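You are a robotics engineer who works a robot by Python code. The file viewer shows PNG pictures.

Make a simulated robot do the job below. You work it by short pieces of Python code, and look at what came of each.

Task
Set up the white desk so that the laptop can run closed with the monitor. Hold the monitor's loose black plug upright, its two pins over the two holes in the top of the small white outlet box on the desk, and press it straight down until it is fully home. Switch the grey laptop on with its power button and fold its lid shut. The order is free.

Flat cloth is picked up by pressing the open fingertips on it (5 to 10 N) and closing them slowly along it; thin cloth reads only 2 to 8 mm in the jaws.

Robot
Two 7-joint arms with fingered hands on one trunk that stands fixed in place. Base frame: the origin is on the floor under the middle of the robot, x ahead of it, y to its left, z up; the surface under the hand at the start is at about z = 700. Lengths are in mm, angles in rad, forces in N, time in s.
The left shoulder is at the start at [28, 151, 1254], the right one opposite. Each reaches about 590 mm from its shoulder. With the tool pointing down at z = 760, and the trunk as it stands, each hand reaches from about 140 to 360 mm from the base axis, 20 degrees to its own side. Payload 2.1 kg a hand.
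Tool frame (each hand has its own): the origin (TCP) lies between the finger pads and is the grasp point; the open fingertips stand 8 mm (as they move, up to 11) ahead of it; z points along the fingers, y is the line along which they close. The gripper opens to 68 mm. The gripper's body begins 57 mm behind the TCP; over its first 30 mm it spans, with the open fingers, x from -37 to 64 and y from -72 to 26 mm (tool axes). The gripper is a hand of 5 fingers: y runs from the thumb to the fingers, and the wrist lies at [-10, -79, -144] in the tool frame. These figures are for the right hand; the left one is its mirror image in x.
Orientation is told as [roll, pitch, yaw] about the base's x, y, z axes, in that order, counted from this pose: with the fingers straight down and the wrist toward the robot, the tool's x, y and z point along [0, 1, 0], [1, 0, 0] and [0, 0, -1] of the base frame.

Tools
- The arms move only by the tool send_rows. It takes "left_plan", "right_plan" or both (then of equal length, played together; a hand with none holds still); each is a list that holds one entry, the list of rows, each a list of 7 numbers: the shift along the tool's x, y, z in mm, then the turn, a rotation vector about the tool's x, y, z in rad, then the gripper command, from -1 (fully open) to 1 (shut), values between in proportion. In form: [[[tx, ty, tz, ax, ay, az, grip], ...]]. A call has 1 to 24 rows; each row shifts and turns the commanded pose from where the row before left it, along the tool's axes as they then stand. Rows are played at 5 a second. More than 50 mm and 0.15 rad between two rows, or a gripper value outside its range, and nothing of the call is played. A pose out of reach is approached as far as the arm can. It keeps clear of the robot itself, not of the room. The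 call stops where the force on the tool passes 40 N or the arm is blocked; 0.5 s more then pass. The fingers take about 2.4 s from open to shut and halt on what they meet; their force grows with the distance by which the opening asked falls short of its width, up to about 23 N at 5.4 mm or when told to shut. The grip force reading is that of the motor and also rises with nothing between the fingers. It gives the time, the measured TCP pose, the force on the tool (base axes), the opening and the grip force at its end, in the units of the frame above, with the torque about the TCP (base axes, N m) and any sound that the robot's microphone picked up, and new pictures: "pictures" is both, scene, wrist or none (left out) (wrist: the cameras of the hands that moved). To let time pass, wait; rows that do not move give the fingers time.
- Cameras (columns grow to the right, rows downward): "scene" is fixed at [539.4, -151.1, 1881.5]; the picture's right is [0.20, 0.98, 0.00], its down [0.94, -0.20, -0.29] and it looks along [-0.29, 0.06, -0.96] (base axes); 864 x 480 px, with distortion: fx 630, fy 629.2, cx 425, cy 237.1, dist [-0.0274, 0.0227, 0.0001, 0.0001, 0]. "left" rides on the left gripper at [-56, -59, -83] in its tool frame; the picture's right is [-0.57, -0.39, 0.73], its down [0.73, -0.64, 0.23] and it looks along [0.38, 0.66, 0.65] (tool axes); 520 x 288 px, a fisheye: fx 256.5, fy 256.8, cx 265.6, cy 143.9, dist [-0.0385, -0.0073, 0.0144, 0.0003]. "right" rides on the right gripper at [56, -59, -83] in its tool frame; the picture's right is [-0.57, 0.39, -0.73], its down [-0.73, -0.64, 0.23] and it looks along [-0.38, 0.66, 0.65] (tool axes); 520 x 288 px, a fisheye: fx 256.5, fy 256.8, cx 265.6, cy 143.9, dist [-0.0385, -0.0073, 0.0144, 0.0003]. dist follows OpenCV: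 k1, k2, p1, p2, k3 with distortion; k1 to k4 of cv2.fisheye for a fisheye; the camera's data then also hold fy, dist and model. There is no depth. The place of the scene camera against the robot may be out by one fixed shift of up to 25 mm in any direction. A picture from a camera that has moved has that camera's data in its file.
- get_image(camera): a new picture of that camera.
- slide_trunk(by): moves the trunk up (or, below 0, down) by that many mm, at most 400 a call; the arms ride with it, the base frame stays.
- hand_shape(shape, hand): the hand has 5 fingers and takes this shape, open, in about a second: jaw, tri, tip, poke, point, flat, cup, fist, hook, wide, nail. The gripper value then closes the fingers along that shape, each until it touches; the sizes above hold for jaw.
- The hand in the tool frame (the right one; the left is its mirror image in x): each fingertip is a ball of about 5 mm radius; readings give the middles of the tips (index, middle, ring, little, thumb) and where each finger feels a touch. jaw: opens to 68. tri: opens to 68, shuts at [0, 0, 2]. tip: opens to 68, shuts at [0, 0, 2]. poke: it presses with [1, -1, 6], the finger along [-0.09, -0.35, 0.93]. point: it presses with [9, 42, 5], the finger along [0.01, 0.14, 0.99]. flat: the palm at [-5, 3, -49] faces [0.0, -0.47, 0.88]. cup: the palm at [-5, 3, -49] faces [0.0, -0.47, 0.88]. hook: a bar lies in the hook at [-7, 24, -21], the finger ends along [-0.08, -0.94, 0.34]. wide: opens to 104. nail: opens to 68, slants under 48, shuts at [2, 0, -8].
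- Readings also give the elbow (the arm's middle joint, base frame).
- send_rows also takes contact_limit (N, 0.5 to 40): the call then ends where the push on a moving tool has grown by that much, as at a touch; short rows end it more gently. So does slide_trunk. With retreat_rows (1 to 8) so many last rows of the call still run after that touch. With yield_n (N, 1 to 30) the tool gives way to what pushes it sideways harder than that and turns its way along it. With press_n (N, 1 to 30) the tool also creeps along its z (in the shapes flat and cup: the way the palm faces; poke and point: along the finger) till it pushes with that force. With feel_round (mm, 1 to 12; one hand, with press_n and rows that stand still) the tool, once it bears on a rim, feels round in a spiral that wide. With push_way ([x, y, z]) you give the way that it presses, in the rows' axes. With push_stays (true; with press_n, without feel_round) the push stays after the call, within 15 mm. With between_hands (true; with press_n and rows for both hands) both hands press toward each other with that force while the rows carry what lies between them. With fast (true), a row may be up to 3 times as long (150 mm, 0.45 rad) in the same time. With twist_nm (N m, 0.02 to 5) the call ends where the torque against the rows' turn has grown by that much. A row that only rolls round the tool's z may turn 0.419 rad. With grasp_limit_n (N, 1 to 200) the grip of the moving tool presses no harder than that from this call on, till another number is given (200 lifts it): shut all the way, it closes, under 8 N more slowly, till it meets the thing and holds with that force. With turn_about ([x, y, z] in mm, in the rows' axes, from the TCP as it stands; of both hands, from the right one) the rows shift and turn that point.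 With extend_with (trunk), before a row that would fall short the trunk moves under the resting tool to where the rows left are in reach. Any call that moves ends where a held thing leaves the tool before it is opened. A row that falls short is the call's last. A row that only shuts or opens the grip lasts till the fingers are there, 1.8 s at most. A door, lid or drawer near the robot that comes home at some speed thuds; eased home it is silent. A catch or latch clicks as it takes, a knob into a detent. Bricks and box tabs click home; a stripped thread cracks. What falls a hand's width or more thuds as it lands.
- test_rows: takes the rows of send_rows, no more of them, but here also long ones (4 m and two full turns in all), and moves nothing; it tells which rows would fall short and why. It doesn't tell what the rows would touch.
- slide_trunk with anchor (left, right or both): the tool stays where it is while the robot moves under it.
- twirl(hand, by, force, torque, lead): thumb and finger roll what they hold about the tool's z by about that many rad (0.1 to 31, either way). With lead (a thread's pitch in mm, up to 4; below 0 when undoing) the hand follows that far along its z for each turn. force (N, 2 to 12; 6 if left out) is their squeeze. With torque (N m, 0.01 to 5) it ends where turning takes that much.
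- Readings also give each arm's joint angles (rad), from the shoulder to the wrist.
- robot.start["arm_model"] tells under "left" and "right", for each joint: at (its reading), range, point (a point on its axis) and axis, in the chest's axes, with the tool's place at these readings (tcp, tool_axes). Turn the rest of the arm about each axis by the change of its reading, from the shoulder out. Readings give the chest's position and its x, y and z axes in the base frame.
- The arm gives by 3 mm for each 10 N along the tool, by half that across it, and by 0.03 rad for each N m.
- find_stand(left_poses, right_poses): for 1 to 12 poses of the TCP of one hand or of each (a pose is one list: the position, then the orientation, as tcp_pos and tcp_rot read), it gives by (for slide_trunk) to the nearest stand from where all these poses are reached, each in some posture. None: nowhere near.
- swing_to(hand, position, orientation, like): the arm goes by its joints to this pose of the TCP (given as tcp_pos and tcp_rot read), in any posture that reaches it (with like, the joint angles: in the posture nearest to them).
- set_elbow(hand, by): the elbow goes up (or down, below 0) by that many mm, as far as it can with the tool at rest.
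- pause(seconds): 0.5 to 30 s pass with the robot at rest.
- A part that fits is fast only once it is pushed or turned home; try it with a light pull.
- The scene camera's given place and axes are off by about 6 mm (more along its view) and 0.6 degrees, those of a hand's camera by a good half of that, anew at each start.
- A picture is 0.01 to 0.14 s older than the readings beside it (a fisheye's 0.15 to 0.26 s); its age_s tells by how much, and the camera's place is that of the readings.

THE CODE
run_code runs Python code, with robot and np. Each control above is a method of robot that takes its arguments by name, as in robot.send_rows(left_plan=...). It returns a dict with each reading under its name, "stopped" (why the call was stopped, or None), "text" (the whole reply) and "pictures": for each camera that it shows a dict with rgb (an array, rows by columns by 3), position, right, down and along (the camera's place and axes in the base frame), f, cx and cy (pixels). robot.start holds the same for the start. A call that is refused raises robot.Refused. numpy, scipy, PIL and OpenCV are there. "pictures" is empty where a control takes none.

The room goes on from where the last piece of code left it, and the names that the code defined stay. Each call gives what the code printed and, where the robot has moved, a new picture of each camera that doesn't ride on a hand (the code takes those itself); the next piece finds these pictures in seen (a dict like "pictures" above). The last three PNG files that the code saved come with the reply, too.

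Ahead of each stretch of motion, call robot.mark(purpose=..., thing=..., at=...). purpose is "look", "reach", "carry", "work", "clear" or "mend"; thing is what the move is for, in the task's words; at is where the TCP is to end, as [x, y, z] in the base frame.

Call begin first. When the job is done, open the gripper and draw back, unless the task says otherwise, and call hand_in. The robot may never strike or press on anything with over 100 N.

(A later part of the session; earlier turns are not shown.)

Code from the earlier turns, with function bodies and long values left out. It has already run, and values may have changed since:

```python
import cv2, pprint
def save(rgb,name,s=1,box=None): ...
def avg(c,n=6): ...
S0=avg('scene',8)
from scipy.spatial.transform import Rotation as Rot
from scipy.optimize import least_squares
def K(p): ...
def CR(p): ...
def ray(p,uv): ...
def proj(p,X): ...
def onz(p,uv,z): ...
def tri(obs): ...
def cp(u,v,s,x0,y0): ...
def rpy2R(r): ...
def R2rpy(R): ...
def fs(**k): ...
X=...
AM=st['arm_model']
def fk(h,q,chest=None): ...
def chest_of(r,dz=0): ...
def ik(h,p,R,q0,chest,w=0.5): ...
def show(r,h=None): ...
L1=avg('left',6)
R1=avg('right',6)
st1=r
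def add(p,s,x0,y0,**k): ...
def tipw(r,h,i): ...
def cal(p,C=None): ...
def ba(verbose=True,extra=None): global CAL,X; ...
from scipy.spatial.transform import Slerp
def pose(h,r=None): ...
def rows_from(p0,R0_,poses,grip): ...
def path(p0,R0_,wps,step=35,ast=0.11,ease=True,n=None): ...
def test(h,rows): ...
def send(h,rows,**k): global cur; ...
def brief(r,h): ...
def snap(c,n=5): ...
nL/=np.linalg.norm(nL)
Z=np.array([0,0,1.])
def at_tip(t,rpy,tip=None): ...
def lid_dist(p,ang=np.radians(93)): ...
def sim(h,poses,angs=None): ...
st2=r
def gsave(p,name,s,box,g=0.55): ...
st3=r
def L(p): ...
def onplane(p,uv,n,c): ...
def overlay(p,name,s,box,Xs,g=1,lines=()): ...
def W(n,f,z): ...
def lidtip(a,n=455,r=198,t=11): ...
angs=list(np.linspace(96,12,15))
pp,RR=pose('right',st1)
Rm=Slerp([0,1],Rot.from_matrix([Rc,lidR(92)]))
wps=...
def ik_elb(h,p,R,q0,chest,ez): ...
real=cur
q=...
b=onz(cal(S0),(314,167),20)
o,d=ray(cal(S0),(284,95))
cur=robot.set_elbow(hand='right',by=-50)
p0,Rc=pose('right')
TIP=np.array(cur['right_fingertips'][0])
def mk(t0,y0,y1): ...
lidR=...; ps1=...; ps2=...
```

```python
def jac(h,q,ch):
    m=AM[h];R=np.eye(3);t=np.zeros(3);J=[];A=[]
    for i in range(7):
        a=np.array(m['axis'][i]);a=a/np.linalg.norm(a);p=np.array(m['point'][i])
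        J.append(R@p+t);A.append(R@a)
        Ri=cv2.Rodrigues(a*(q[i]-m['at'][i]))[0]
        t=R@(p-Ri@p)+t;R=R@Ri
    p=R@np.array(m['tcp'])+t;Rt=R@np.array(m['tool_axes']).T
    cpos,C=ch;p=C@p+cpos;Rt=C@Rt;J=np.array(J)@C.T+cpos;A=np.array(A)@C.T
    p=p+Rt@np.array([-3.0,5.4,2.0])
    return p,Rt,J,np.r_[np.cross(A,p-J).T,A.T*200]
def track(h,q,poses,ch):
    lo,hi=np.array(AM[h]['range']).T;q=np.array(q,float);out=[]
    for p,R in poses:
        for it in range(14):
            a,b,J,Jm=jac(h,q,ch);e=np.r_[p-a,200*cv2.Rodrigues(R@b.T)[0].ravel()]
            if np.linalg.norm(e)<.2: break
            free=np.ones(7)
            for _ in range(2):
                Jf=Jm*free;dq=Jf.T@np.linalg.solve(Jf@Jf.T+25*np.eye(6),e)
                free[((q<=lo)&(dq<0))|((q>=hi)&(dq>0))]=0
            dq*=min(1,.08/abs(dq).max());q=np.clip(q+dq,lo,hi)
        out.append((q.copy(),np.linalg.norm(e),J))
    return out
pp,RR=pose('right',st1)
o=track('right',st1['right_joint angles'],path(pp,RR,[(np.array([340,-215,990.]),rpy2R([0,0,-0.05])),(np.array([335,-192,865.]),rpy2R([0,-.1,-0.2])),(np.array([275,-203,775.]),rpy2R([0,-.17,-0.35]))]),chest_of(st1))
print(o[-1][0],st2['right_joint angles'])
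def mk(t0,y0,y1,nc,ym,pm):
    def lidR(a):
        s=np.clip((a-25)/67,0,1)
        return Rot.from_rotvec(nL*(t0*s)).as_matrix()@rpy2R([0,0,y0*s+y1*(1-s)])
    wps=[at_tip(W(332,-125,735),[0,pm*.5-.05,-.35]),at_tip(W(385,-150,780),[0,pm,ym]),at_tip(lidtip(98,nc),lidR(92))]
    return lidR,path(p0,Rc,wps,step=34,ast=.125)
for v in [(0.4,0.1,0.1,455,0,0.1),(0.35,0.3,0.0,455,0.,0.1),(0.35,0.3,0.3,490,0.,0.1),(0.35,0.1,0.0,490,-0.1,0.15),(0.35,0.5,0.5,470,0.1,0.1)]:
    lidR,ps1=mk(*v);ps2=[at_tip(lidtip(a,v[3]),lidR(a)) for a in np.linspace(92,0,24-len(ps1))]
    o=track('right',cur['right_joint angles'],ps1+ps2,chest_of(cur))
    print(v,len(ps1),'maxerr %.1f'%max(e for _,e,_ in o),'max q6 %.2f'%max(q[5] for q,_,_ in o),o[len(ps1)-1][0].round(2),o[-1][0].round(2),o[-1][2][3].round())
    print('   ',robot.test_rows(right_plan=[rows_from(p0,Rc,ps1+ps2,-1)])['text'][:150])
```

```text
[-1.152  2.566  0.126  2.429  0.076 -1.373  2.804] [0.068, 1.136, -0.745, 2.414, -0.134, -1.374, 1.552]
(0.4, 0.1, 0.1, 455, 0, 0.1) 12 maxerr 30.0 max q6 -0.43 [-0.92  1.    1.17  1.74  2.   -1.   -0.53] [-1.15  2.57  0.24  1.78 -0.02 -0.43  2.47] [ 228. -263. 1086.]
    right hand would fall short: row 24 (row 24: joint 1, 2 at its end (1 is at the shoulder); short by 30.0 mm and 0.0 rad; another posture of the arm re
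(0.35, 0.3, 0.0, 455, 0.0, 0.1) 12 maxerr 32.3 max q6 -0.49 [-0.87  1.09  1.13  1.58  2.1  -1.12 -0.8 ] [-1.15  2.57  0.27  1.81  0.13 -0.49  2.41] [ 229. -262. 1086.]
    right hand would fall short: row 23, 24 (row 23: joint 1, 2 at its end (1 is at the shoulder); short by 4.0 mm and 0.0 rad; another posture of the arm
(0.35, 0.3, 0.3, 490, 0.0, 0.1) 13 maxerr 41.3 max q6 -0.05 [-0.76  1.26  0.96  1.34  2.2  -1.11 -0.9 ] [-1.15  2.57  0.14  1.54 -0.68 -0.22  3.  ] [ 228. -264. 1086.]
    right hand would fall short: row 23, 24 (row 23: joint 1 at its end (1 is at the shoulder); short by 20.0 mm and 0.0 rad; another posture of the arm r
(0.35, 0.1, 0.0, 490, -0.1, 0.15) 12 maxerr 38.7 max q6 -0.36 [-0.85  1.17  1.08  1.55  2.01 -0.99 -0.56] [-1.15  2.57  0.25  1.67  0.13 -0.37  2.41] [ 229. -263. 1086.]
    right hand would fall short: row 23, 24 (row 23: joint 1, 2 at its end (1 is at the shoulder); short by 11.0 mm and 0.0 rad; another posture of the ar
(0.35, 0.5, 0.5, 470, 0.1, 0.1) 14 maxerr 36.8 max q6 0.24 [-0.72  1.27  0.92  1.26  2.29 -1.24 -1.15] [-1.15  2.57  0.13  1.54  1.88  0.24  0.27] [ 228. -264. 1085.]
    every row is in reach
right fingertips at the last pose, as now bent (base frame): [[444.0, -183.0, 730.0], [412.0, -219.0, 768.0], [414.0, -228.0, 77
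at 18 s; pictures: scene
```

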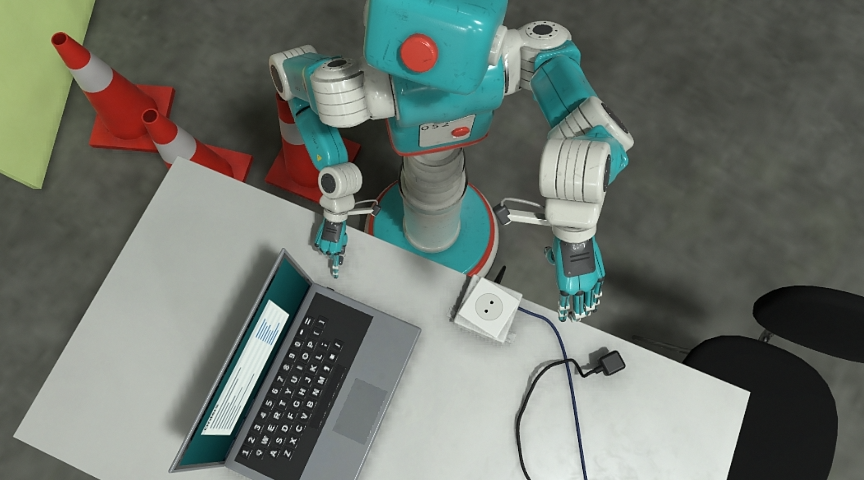

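```python
v=(0.4,0.2,0.2,460,-0.05,0.08);NC=460
lidR,_=mk(*v)
wps=[at_tip(W(326,-125,735),[0,-.02,-.37]),at_tip(W(385,-155,782),[0,.08,-.05]),at_tip(lidtip(98,NC),lidR(92))]
ps1=path(p0,Rc,wps,step=34,ast=.125)
dense=path(p0,Rc,wps,step=34,ast=.125,n=60)
cl={k:min(lid_dist(p+R@np.array(pt)) for p,R in dense) for k,pt in {'tip':TIP,'thumb':[13,0,-20],'cam':[60,-62,-88],'wrist':[-10,-79,-144]}.items()};print(cl)
rows=rows_from(p0,Rc,ps1,-1);t=robot.test_rows(right_plan=[rows])['text'];print(t)
if t.startswith('every') and cl['tip']>20 and cl['cam']>45:
    r=send('right',rows);brief(r,'right')
    R5=snap('right');st5=r;save(R5['rgb'],'r.png',2)
    p0,Rc=pose('right')
    ps2=[at_tip(lidtip(a,NC),lidR(a)) for a in np.linspace(94,0,20)]
    test('right',rows_from(p0,Rc,ps2,-1))
```

```text
{'tip': np.float64(30.159281094391325), 'thumb': np.float64(62.97586329690686), 'cam': np.float64(97.46663415288103), 'wrist': np.float64(134.54013094181428)}
every row is in reach
right fingertips at the last pose, as now bent (base frame): [[302.0, -371.0, 914.0], [254.0, -406.0, 932.0], [253.0, -415.0, 932.0], [254.0, -425.0, 932.0], [276.0, -378.0, 925.0]]
stopped None t 20.7
   right_tcp_pos [264.1, -386.8, 898.0]
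   right_tcp_rot [0.278, -0.288, 0.167]
   right_force [-0.4, 0.2, 0.4]
   right_ft_torque [-0.01, 0.01, 0.02]
   right_finger_gap 63.3
   right_gripper_force 0.0
   right_shape point
   right_fingertips [[9.1, 41.9, 0.1], [-7.0, -3.6, -37.3], [-15.9, -6.4, -41.5], [-24.3, -7.4, -43.6], [12.6, 20.3, -18.0]]
   right_joint angles [-0.663, 1.0, 1.07, 1.648, 1.936, -1.159, -0.621]
   right_elbow [-14.5, -346.6, 969.8]
   right joints allow a turn about the tool's z of [3.665, -0.873]
   chest position [28.7, -1.4, 1054.8]
every row is in reach
right fingertips at the last pose, as now bent (base frame): [[436.0, -179.0, 730.0], [394.0, -203.0, 768.0], [394.0, -213.0, 771.0], [395.0, -222.0, 774.0], [414.0, -180.0, 748.0]]
at 21 s; pictures: scene, r.png
```

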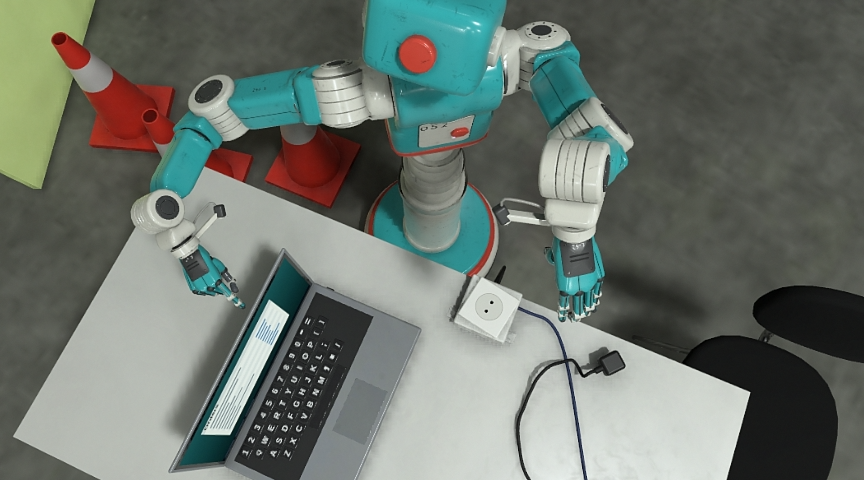

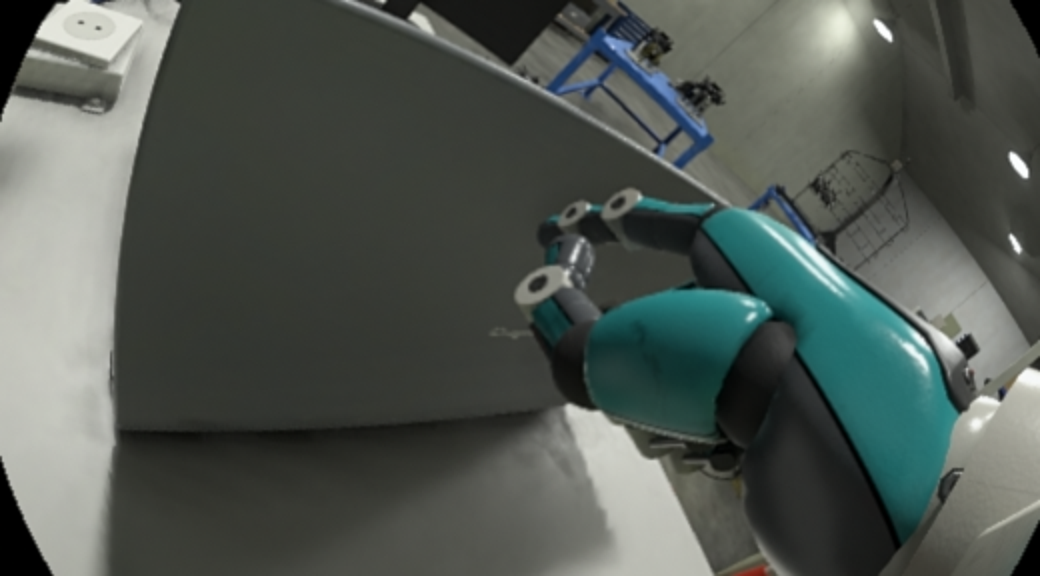

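```python
robot.mark(purpose='work',thing='lid of the grey laptop',at=[float(v) for v in at_tip(lidtip(0,NC),lidR(0))[0]])
A=[95.5,93,90.5,87.5,84,80,75.5,71,66.5,62,57.5,53,49,46]
r=send('right',rows_from(p0,Rc,[at_tip(lidtip(a,NC),lidR(a)) for a in A],-1));brief(r,'right')
R6=snap('right');st6=r;save(R6['rgb'],'r.png',3)
print(L(tipw(r,'right',0)),L(lidtip(46,NC)))
p0,Rc=pose('right')
test('right',rows_from(p0,Rc,[at_tip(lidtip(a,NC),lidR(a)) for a in np.linspace(42,-1,12)],-1))
```

```text
stopped None t 24.5
   right_tcp_pos [357.9, -254.2, 864.8]
   right_tcp_rot [0.09, -0.086, 0.192]
   right_force [0.2, 1.0, 0.2]
   right_ft_torque [0.02, -0.03, -0.01]
   right_finger_gap 63.3
   right_gripper_force 0.0
   right_shape point
   right_fingertips [[9.4, 41.3, 0.1], [-7.0, -3.6, -37.3], [-15.9, -6.4, -41.5], [-24.3, -7.4, -43.6], [12.6, 20.3, -18.0]]
   right_joint angles [-0.785, 1.686, 0.611, 2.009, 1.223, -0.569, 0.545]
   right_elbow [88.1, -363.6, 1063.4]
   right joints allow a turn about the tool's z of [2.967, 0.0]
   chest position [30.8, -2.0, 1054.0]
[460.842  32.176 869.09 ] [460.     34.13  867.071]
right hand would fall short: row 10, 11, 12 (row 10: joint 1, 2 at its end (1 is at the shoulder); short by 9.0 mm and 0.0 rad; another posture of the arm reaches the last pose; with extend_with the robot looks for a place from which the rows are in reach)
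right fingertips at the last pose, as now bent (base frame): [[436.0, -177.0, 724.0], [395.0, -201.0, 762.0], [395.0, -211.0, 765.0], [395.0, -220.0, 768.0], [414.0, -178.0, 742.0]]
at 25 s; pictures: scene, r.png
```

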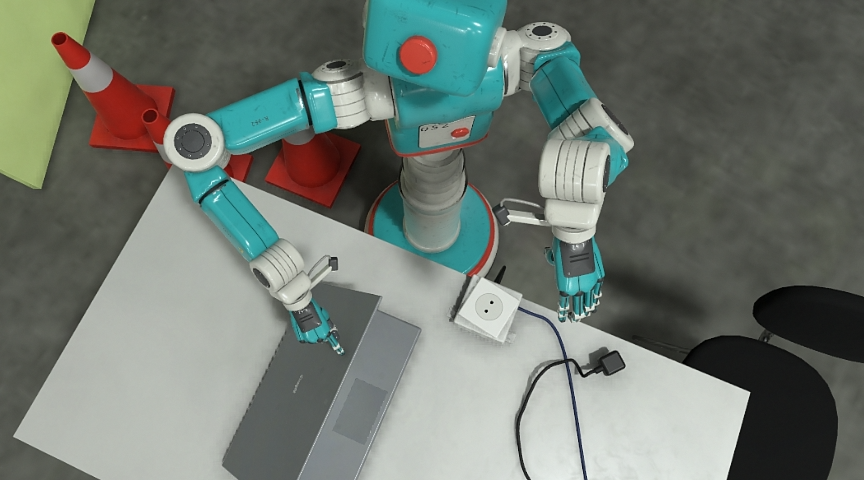

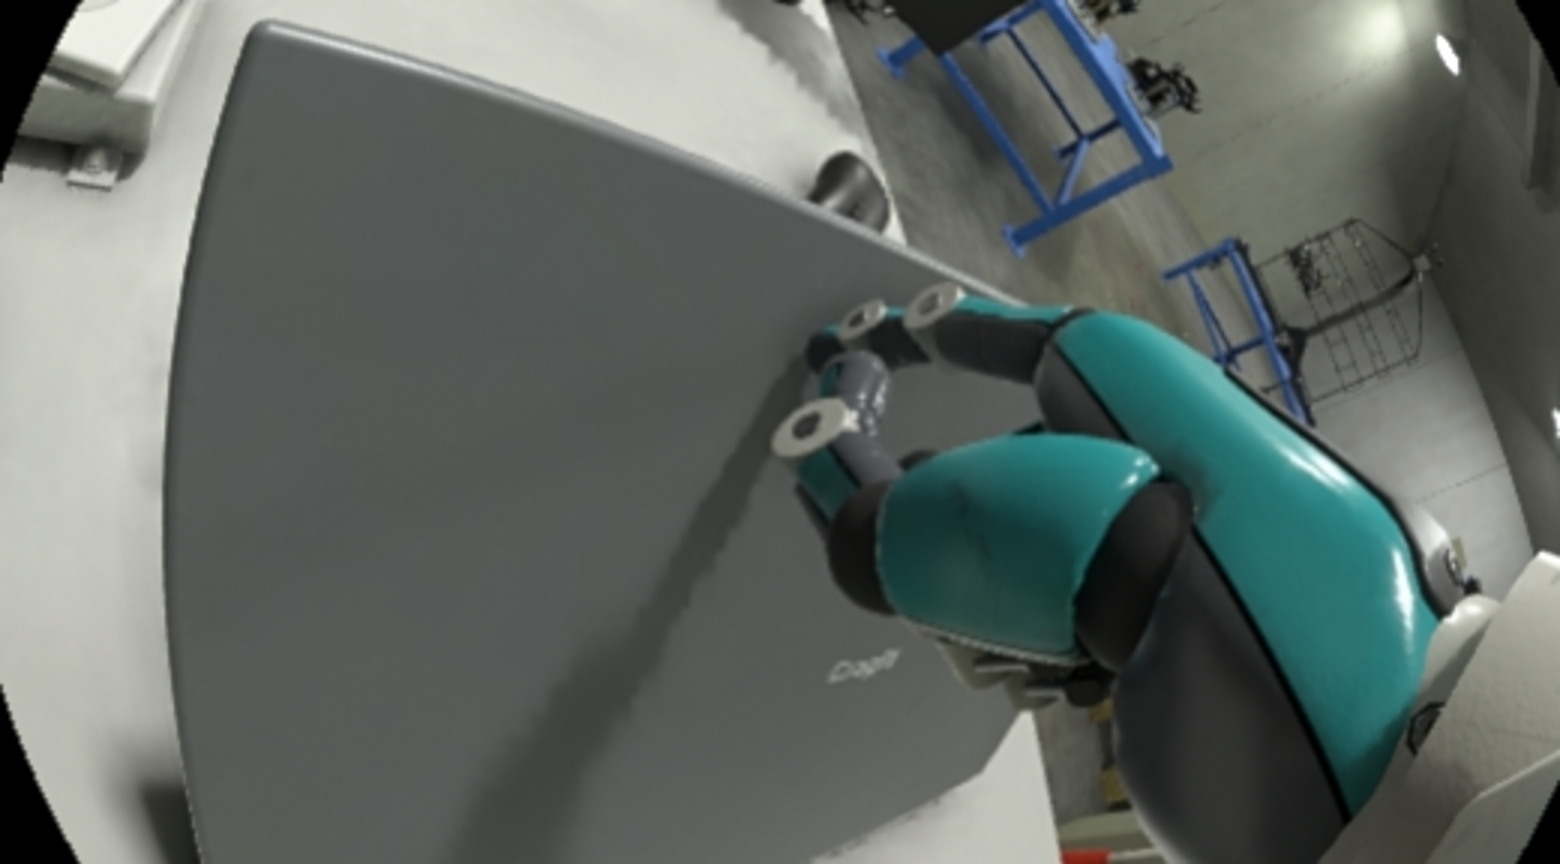

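```python
cur=robot.set_elbow(hand='right',by=-130);brief(cur,'right')
p0,Rc=pose('right')
A=[43,39,34.5,30,25.5,21,17,13.5,10.5,8,6]
rows=rows_from(p0,Rc,[at_tip(lidtip(a,NC),lidR(a)) for a in A+[-1]],-1)
t=robot.test_rows(right_plan=[rows])['text'];print(t)
if t.startswith('every'):
    r=send('right',rows[:-1]);brief(r,'right')
    R7=snap('right');st7=r;save(R7['rgb'],'r.png',3);print(L(tipw(r,'right',0)))
```

```text
stopped None t 25.2
   right_tcp_pos [357.9, -254.2, 865.0]
   right_tcp_rot [0.09, -0.086, 0.192]
   right_force [-0.4, -0.4, 0.9]
   right_ft_torque [0.01, 0.01, 0.0]
   right_finger_gap 63.3
   right_gripper_force 0.1
   right_shape point
   right_fingertips [[9.4, 41.3, 0.1], [-7.0, -3.6, -37.3], [-15.9, -6.4, -41.5], [-24.3, -7.4, -43.6], [12.6, 20.3, -18.0]]
   right_joint angles [-0.787, 1.674, 0.635, 2.014, 1.236, -0.59, 0.531]
   right_elbow [87.7, -368.1, 1055.7]
   right hand out of reach, approached as far as the arm can row 1
   chest position [29.9, -2.0, 1051.6]
right hand would fall short: row 11, 12 (row 11: joint 1, 2 at its end (1 is at the shoulder); short by 9.0 mm and 0.0 rad; another posture of the arm reaches the last pose; with extend_with the robot looks for a place from which the rows are in reach)
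right fingertips at the last pose, as now bent (base frame): [[436.0, -177.0, 724.0], [395.0, -201.0, 762.0], [395.0, -211.0, 765.0], [395.0, -220.0, 768.0], [415.0, -178.0, 742.0]]
at 25 s; pictures: scene
```

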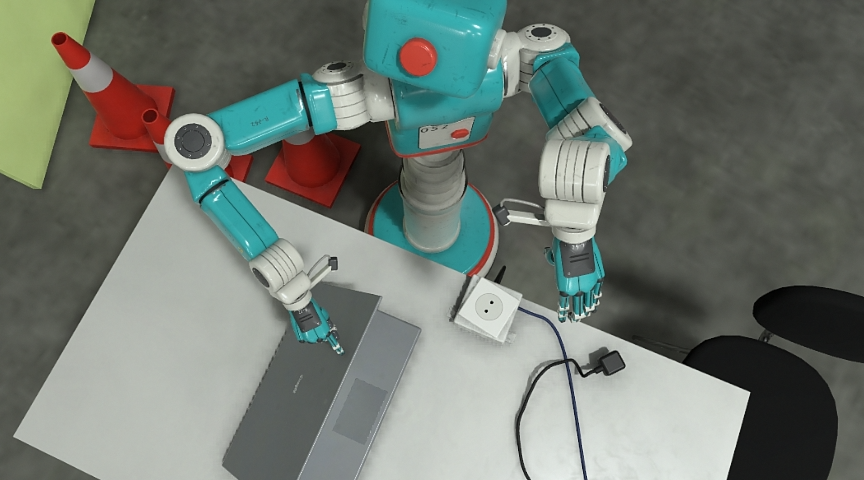

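```python
p0,Rc=pose('right')
r=send('right',rows_from(p0,Rc,[at_tip(lidtip(a,NC,r=200),lidR(a)) for a in [43,39,35,32]],-1))
tz=tipw(r,'right',0)[2];print(r['stopped'],L(tipw(r,'right',0)),r['right_force'])
if not r['stopped']:
    cur=r=robot.slide_trunk(by=float(-(tz-744)),contact_limit=8);show(r)
    R7=snap('right');st7=r;save(R7['rgb'],'r.png',3);print(L(tipw(r,'right',0)))
    p0,Rc=pose('right');test('right',rows_from(p0,Rc,[(p0-Z*24,Rc)],-1))
```

```text
None [459.555  72.931 832.061] [0.5, -0.4, -0.1]
stopped : None
time_s : 32.6
left_tcp_pos : [412.6, 50.6, 1088.3]
left_tcp_rot : [0.001, 0.001, 0.001]
left_force : [-0.3, -0.3, -0.3]
left_ft_torque : [0.05, 0.02, 0.0]
left_finger_gap : 67.7
left_gripper_force : 0.0
left_shape : jaw
left_fingertips : [[-4.3, 38.4, 2.1], [7.3, 38.7, 3.1], [18.6, 38.7, 0.2], [27.8, 37.0, -13.2], [-0.1, -39.5, 1.0]]
left_joint angles : [2.208, 0.12, -0.838, 0.979, 0.976, -2.023, 0.651]
left_elbow : [246.5, 156.2, 1072.7]
right_tcp_pos : [378.0, -221.8, 740.9]
right_tcp_rot : [0.03, -0.037, 0.203]
right_force : [0.2, 0.7, 0.4]
right_ft_torque : [-0.04, -0.01, 0.0]
right_finger_gap : 0.0
right_gripper_force : 0.1
right_shape : point
right_fingertips : [[9.0, 41.7, 0.1], [-7.0, -3.6, -37.3], [-15.9, -6.4, -41.5], [-24.3, -7.4, -43.6], [12.6, 20.3, -18.0]]
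right_joint angles : [-0.805, 1.998, 0.456, 2.016, 0.799, -0.461, 1.15]
right_elbow : [153.4, -346.5, 999.3]
trunk travel left (down, up) : [-202.0, 702.0]
chest position : [42.4, -0.3, 964.2]
chest axes : [[0.9853, 0.0003, -0.1707], [0.0, 1.0, 0.0014], [0.1707, -0.0014, 0.9853]]
[459.073  70.654 742.612]
every row is in reach
right fingertips at the last pose, as now bent (base frame): [[417.0, -205.0, 720.0], [374.0, -231.0, 756.0], [374.0, -240.0, 758.0], [374.0, -249.0, 761.0], [394.0, -207.0, 737.0]]
at 33 s; pictures: scene, r.png
```

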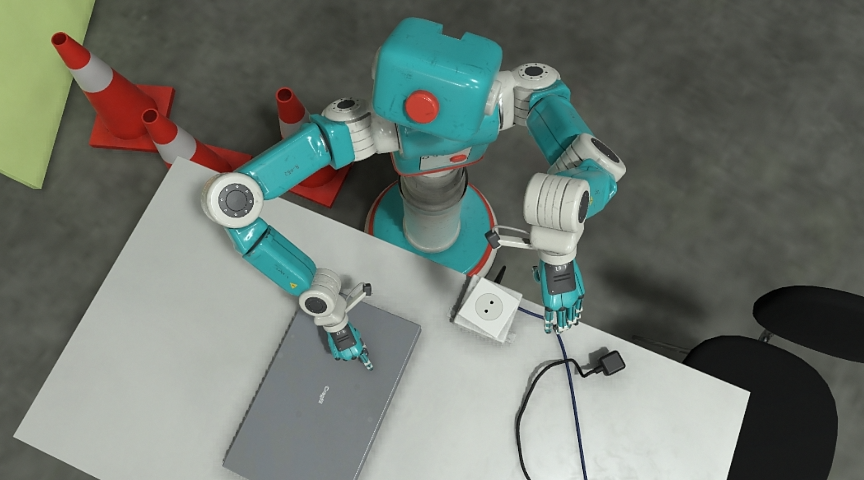

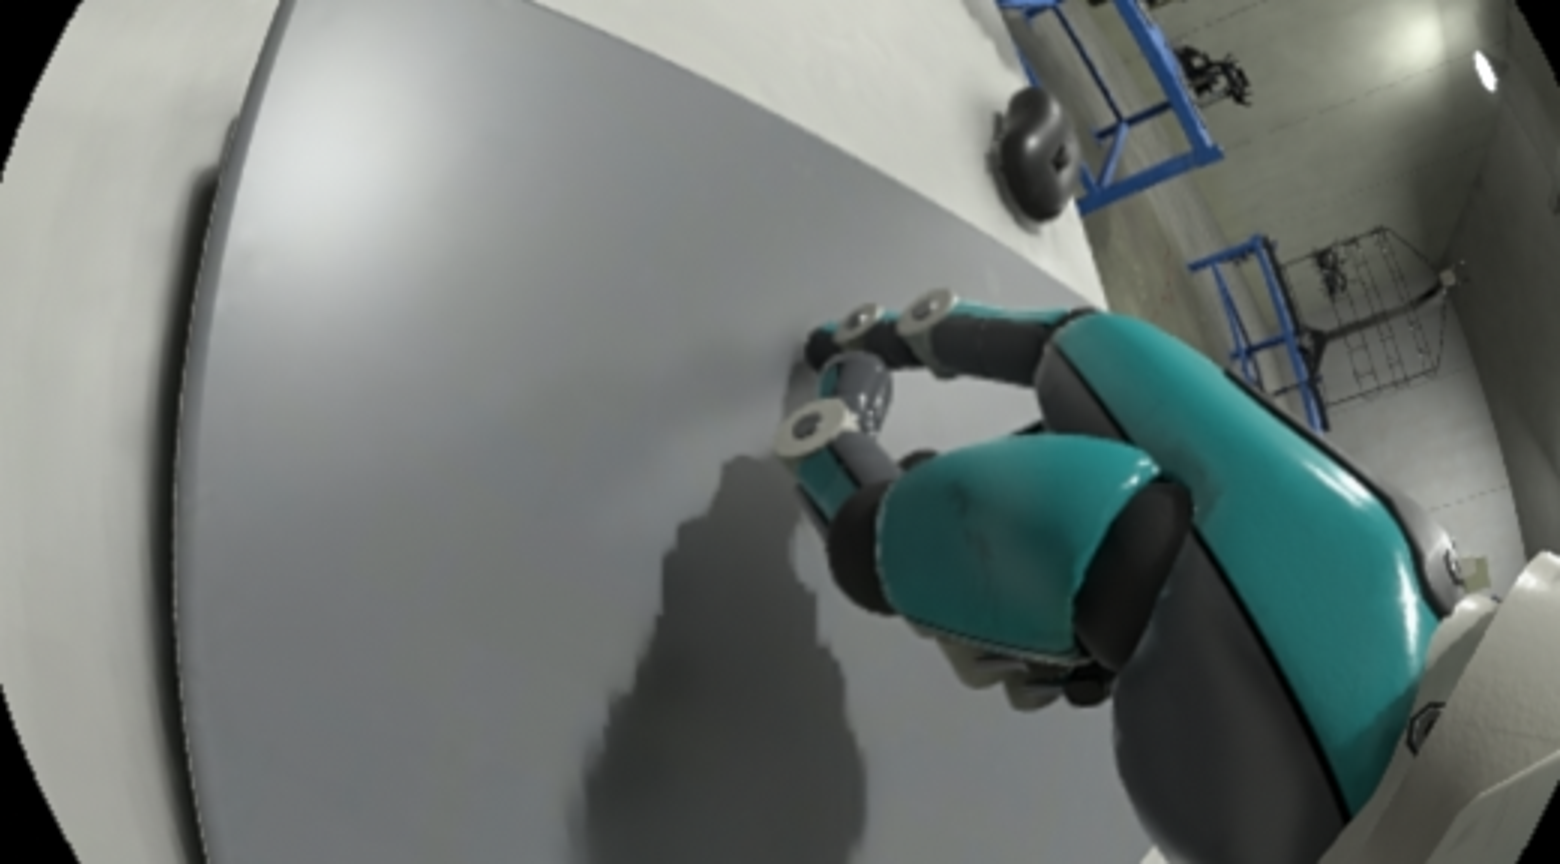

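```python
p0,Rc=pose('right')
robot.mark(purpose='work',thing='lid of the grey laptop',at=[float(v) for v in p0-Z*15])
r=send('right',rows_from(p0,Rc,[(p0-Z*d,Rc) for d in [3,6,8.5,10.5,12,13.5,15,16.5,18,19.5,21,22.5,24]],-1),contact_limit=5);brief(r,'right')
print(L(tipw(r,'right',0)))
R8=snap('right');st8=r;save(R8['rgb'],'r.png',2)
L2=snap('left',6);save(L2['rgb'],'l.png',3)
```

```text
stopped stopped in row 13 (right hand): the force on the tool changed by as much as was asked; the commanded pose now lies on the row's line, as far along as the tool got t 35.6
   right_tcp_pos [377.7, -220.5, 724.3]
   right_tcp_rot [0.032, -0.042, 0.201]
   right_force [0.9, -0.8, 3.5]
   right_ft_torque [0.05, -0.13, -0.06]
   right_finger_gap 0.0
   right_gripper_force 0.0
   right_shape point
   right_fingertips [[9.3, 40.6, 0.4], [-7.0, -3.6, -37.3], [-15.9, -6.4, -41.5], [-24.3, -7.4, -43.6], [12.6, 20.3, -18.0]]
   right_touch [[9.0, 40.7, 3.5], None, None, None, None]
   right_joint angles [-0.941, 1.997, 0.534, 1.983, 0.677, -0.45, 1.234]
   right_elbow [158.9, -342.5, 988.8]
   right joints allow a turn about the tool's z of [1.745, -1.571]
   chest position [42.1, -0.3, 964.2]
   stopped in row 13 (right hand) the force on the tool changed by as much as was asked; the commanded pose now lies on the row's line, as far along as the tool got
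[457.177  70.924 725.903]
at 36 s; pictures: scene, r.png, l.png
```

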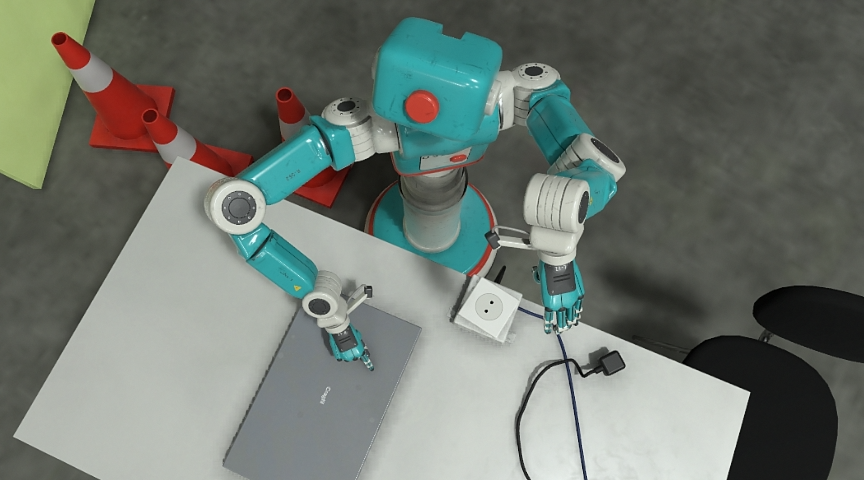

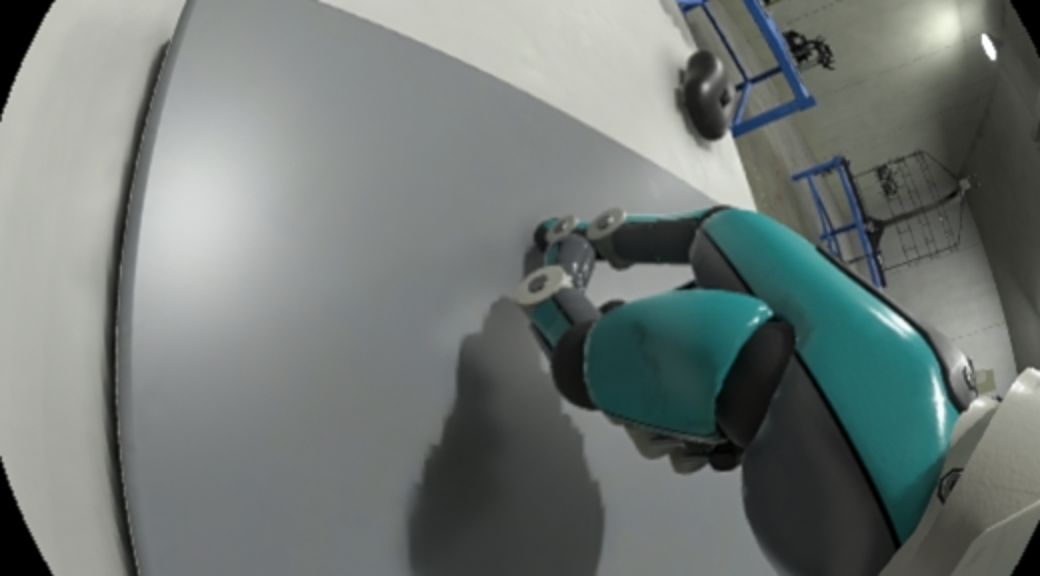

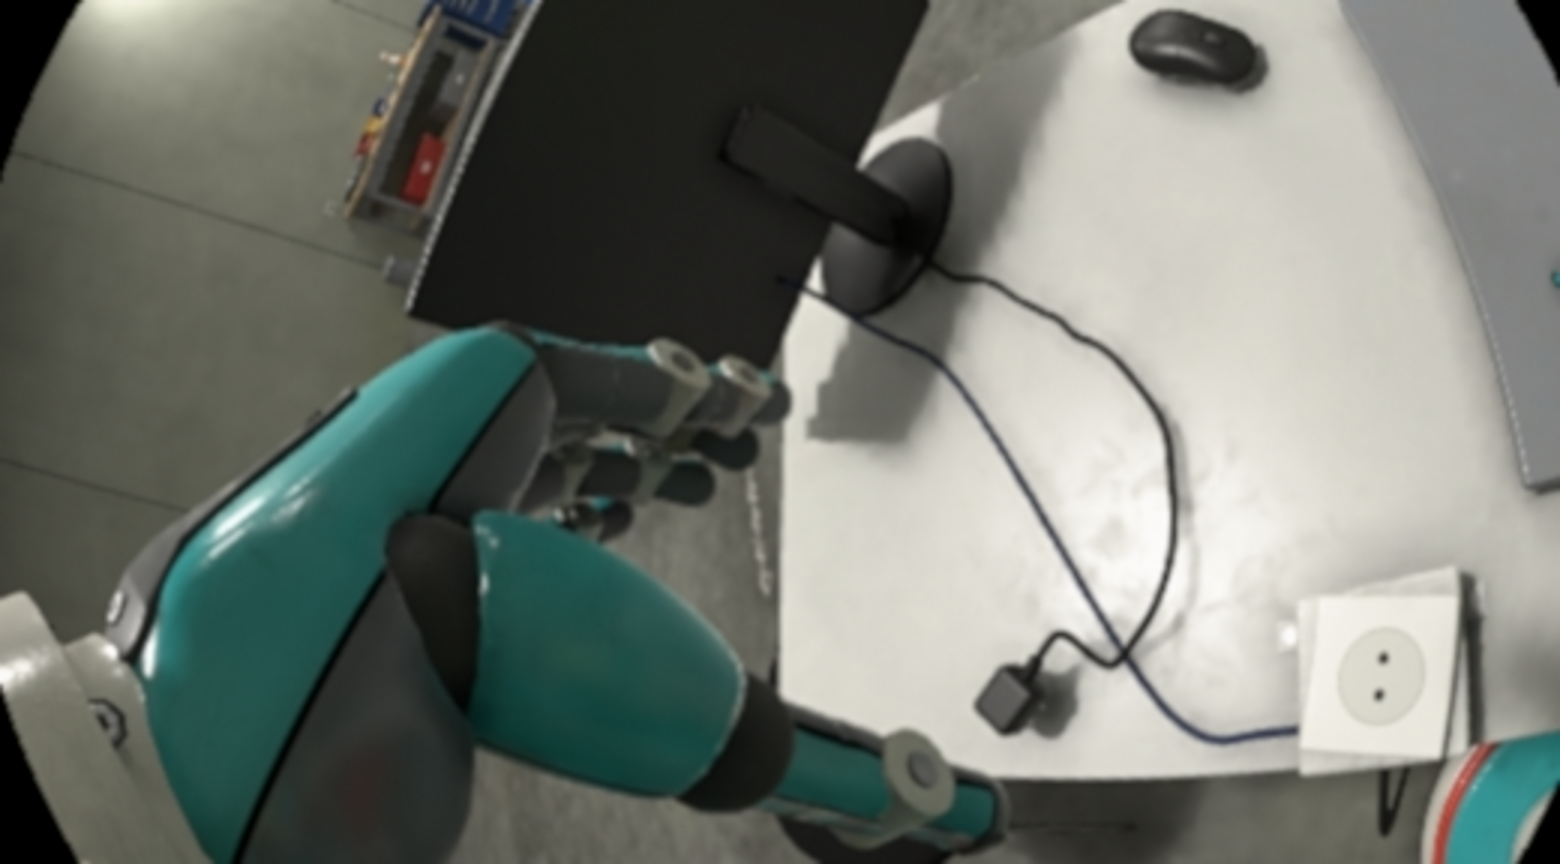

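```python
def campose(h,p,R):
    ref,rs=(R1,st1) if h=='right' else (L1,st1)
    pr,Rr=pose(h,rs);q=dict(ref);q['position']=p+R@Rr.T@(ref['position']-pr)
    q['right'],q['down'],q['along']=(R@Rr.T@CR(ref)).T;return q
OUT=(X['hole1']+X['hole2'])/2;PL=X['plugtop']
p0,Rc=pose('right')
for pos,rp in [([370,-215,790],[0,-.2,0.9]),([370,-215,790],[0,-.2,1.1]),([370,-215,790],[0.3,-.2,0.9]),([380,-200,790],[0.4,-.1,0.8]),([380,-200,790],[0.3,-.3,1.0])]:
    c=campose('right',np.array(pos),rpy2R(rp))
    print(pos,rp,c['position'].round(),proj(c,[OUT,OUT+Z*50,PL-Z*35]).round().tolist())
    ps=path(p0,Rc,[(p0+Z*22,Rc),(np.array(pos),rpy2R(rp))])
    print('   ',robot.test_rows(right_plan=[rows_from(p0,Rc,ps,-1)])['text'][:150])
    o=track('right',cur['right_joint angles'],ps,chest_of(cur));print('   ',o[-1][0],o[-1][1],o[-1][2][[3,5]].round().tolist())
```

```text
[370, -215, 790] [0, -0.2, 0.9] [ 280. -238.  858.] [[178.0, -29.0], [210.0, -59.0], [231.0, -21.0]]
    every row is in reach
right fingertips at the last pose, as now bent (base frame): [[388.0, -179.0, 795.0], [368.0, -229.0, 825.0], [374.0, -237.0, 82
    [-0.51   2.458 -0.208  1.821  0.92   0.627  0.803] 0.0006099433206788223 [[181.0, -291.0, 1076.0], [306.0, -307.0, 916.0]]
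[370, -215, 790] [0, -0.2, 1.1] [ 286. -256.  858.] [[209.0, -7.0], [241.0, -33.0], [259.0, 10.0]]
    every row is in reach
right fingertips at the last pose, as now bent (base frame): [[380.0, -176.0, 795.0], [371.0, -229.0, 825.0], [378.0, -236.0, 82
    [-0.603  2.507 -0.199  1.667  0.787  0.84   0.829] 0.00023509705117711607 [[196.0, -282.0, 1069.0], [325.0, -318.0, 916.0]]
[370, -215, 790] [0.3, -0.2, 0.9] [ 299. -257.  871.] [[172.0, 14.0], [192.0, -21.0], [232.0, 11.0]]
    every row is in reach
right fingertips at the last pose, as now bent (base frame): [[388.0, -179.0, 798.0], [378.0, -235.0, 821.0], [384.0, -243.0, 82
    [-0.726  2.552 -0.219  1.505  0.826  1.049  1.147] 0.0006722270085978122 [[212.0, -275.0, 1054.0], [340.0, -332.0, 908.0]]
[380, -200, 790] [0.4, -0.1, 0.8] [ 318. -235.  880.] [[153.0, 16.0], [167.0, -23.0], [222.0, -2.0]]
    every row is in reach
right fingertips at the last pose, as now bent (base frame): [[402.0, -166.0, 795.0], [390.0, -221.0, 820.0], [396.0, -229.0, 81
    [-0.748  2.566 -0.114  1.469  0.719  0.972  1.43 ] 0.006105497851450051 [[217.0, -270.0, 1053.0], [357.0, -314.0, 912.0]]
[380, -200, 790] [0.3, -0.3, 1.0] [ 309. -255.  862.] [[173.0, 35.0], [195.0, 0.0], [234.0, 39.0]]
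    every row is in reach
right fingertips at the last pose, as now bent (base frame): [[393.0, -164.0, 802.0], [388.0, -222.0, 820.0], [395.0, -229.0, 82
    [-0.826  2.523 -0.103  1.392  0.797  1.139  1.119] 0.0006952812839122352 [[219.0, -277.0, 1037.0], [356.0, -329.0, 896.0]]
at 36 s; pictures: scene
```

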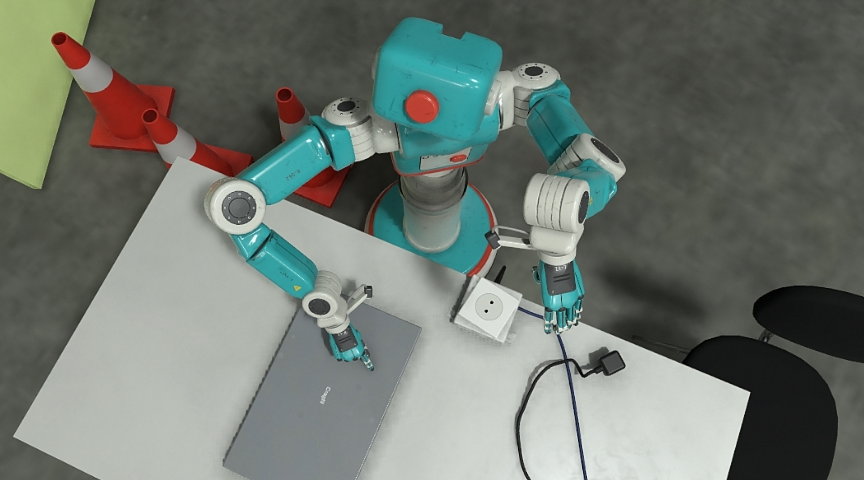

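```python
from scipy.optimize import minimize
for pos in [[380,-190,785],[370,-170,780],[390,-150,780]]:
    pos=np.array(pos,float)
    def cost(w):
        R=Rot.from_rotvec(w).as_matrix()@Rc;c=campose('right',pos,R)
        uv=proj(c,[OUT,OUT+Z*45,PL-Z*30])
        return w@w+1e-2*(np.sum(np.minimum(uv[:,1]-10,0)**2)+np.sum(np.minimum(uv[:,0]-50,0)**2))
    w=minimize(cost,[.5,0,.5]).x;R=Rot.from_rotvec(w).as_matrix()@Rc;c=campose('right',pos,R)
    print(pos,w,R2rpy(R),c['position'].round(),proj(c,[OUT,OUT+Z*45,PL-Z*30]).round().tolist())
    ps=path(p0,Rc,[(p0+Z*22,Rc),(pos,R)])
    print('   ',robot.test_rows(right_plan=[rows_from(p0,Rc,ps,-1)])['text'][:250])
    o=track('right',cur['right_joint angles'],ps,chest_of(cur));print('   ',o[-1][0],o[-1][1],o[-1][2][[3,5]].round().tolist())
```

```text
[ 380. -190.  785.] [ 0.488 -0.102  0.148] [ 0.485 -0.262  0.282] [ 297. -202.  864.] [[50.0, 55.0], [54.0, 10.0], [105.0, 10.0]]
    every row is in reach
right fingertips at the last pose, as now bent (base frame): [[415.0, -172.0, 797.0], [375.0, -217.0, 812.0], [377.0, -226.0, 810.0], [379.0, -236.0, 808.0], [393.0, -185.0, 809.0]]
    [-0.575  2.209 -0.022  1.905  1.215  0.428  1.018] 0.001557393895874235 [[164.0, -324.0, 1040.0], [291.0, -293.0, 885.0]]
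[ 370. -170.  780.] [ 0.478 -0.138  0.085] [ 0.475 -0.28   0.215] [ 285. -175.  858.] [[50.0, 60.0], [56.0, 11.0], [98.0, 10.0]]
    every row is in reach
right fingertips at the last pose, as now bent (base frame): [[406.0, -154.0, 792.0], [363.0, -197.0, 807.0], [364.0, -206.0, 805.0], [365.0, -215.0, 803.0], [382.0, -166.0, 804.0]]
    [-0.844  1.786  0.534  2.071  0.985 -0.068  1.002] 0.023562198461231074 [[119.0, -359.0, 975.0], [272.0, -266.0, 878.0]]
[ 390. -150.  780.] [ 0.465 -0.1    0.157] [ 0.462 -0.256  0.295] [ 307. -160.  860.] [[50.0, 67.0], [55.0, 15.0], [110.0, 10.0]]
    every row is in reach
right fingertips at the last pose, as now bent (base frame): [[424.0, -131.0, 791.0], [385.0, -176.0, 807.0], [387.0, -186.0, 805.0], [389.0, -195.0, 804.0], [402.0, -144.0, 804.0]]
    [-0.858  2.022  0.497  1.959  1.193  0.047  0.915] 0.1525059258015869 [[160.0, -340.0, 998.0], [301.0, -251.0, 882.0]]
at 36 s; pictures: scene
```

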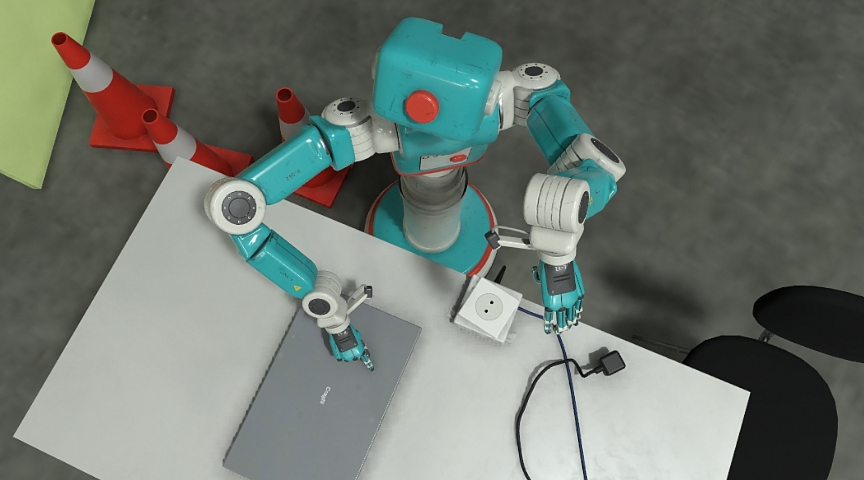

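```python
pos=np.array([388,-180,775.]);R=rpy2R([0.55,-0.3,0.38])
c=campose('right',pos,R);print(proj(c,[OUT,OUT+Z*45,PL-Z*30]).round().tolist())
rows=rows_from(p0,Rc,path(p0,Rc,[(p0+Z*22,Rc),(pos,R)]),-1)
t=robot.test_rows(right_plan=[rows])['text'];print(t)
if t.startswith('every'):
    robot.mark(purpose='clear',thing='lid of the grey laptop',at=pos.tolist())
    r=send('right',rows);brief(r,'right')
    R9=snap('right',8);st9=r;save(R9['rgb'],'r.png',2)
    gsave(R9,'a.png',8,(20,0,200,120),.7)
```

```text
[[66.0, 61.0], [72.0, 16.0], [125.0, 25.0]]
every row is in reach
right fingertips at the last pose, as now bent (base frame): [[420.0, -159.0, 788.0], [386.0, -209.0, 799.0], [388.0, -218.0, 797.0], [392.0, -227.0, 795.0], [400.0, -175.0, 799.0]]
stopped None t 37.7
   right_tcp_pos [387.6, -182.1, 772.7]
   right_tcp_rot [0.55, -0.287, 0.377]
   right_force [0.3, 0.0, -0.4]
   right_ft_torque [-0.03, -0.02, 0.01]
   right_finger_gap 0.0
   right_gripper_force 0.0
   right_shape point
   right_fingertips [[9.3, 41.8, -0.3], [-7.0, -3.6, -37.3], [-15.9, -6.4, -41.5], [-24.3, -7.4, -43.6], [12.6, 20.3, -18.0]]
   right_joint angles [-0.78, 2.281, 0.079, 1.738, 1.101, 0.614, 1.14]
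   right_elbow [189.5, -316.2, 1024.5]
   right joints allow a turn about the tool's z of [0.349, -0.873]
   chest position [42.6, -0.4, 964.2]
at 38 s; pictures: scene, r.png, a.png
```

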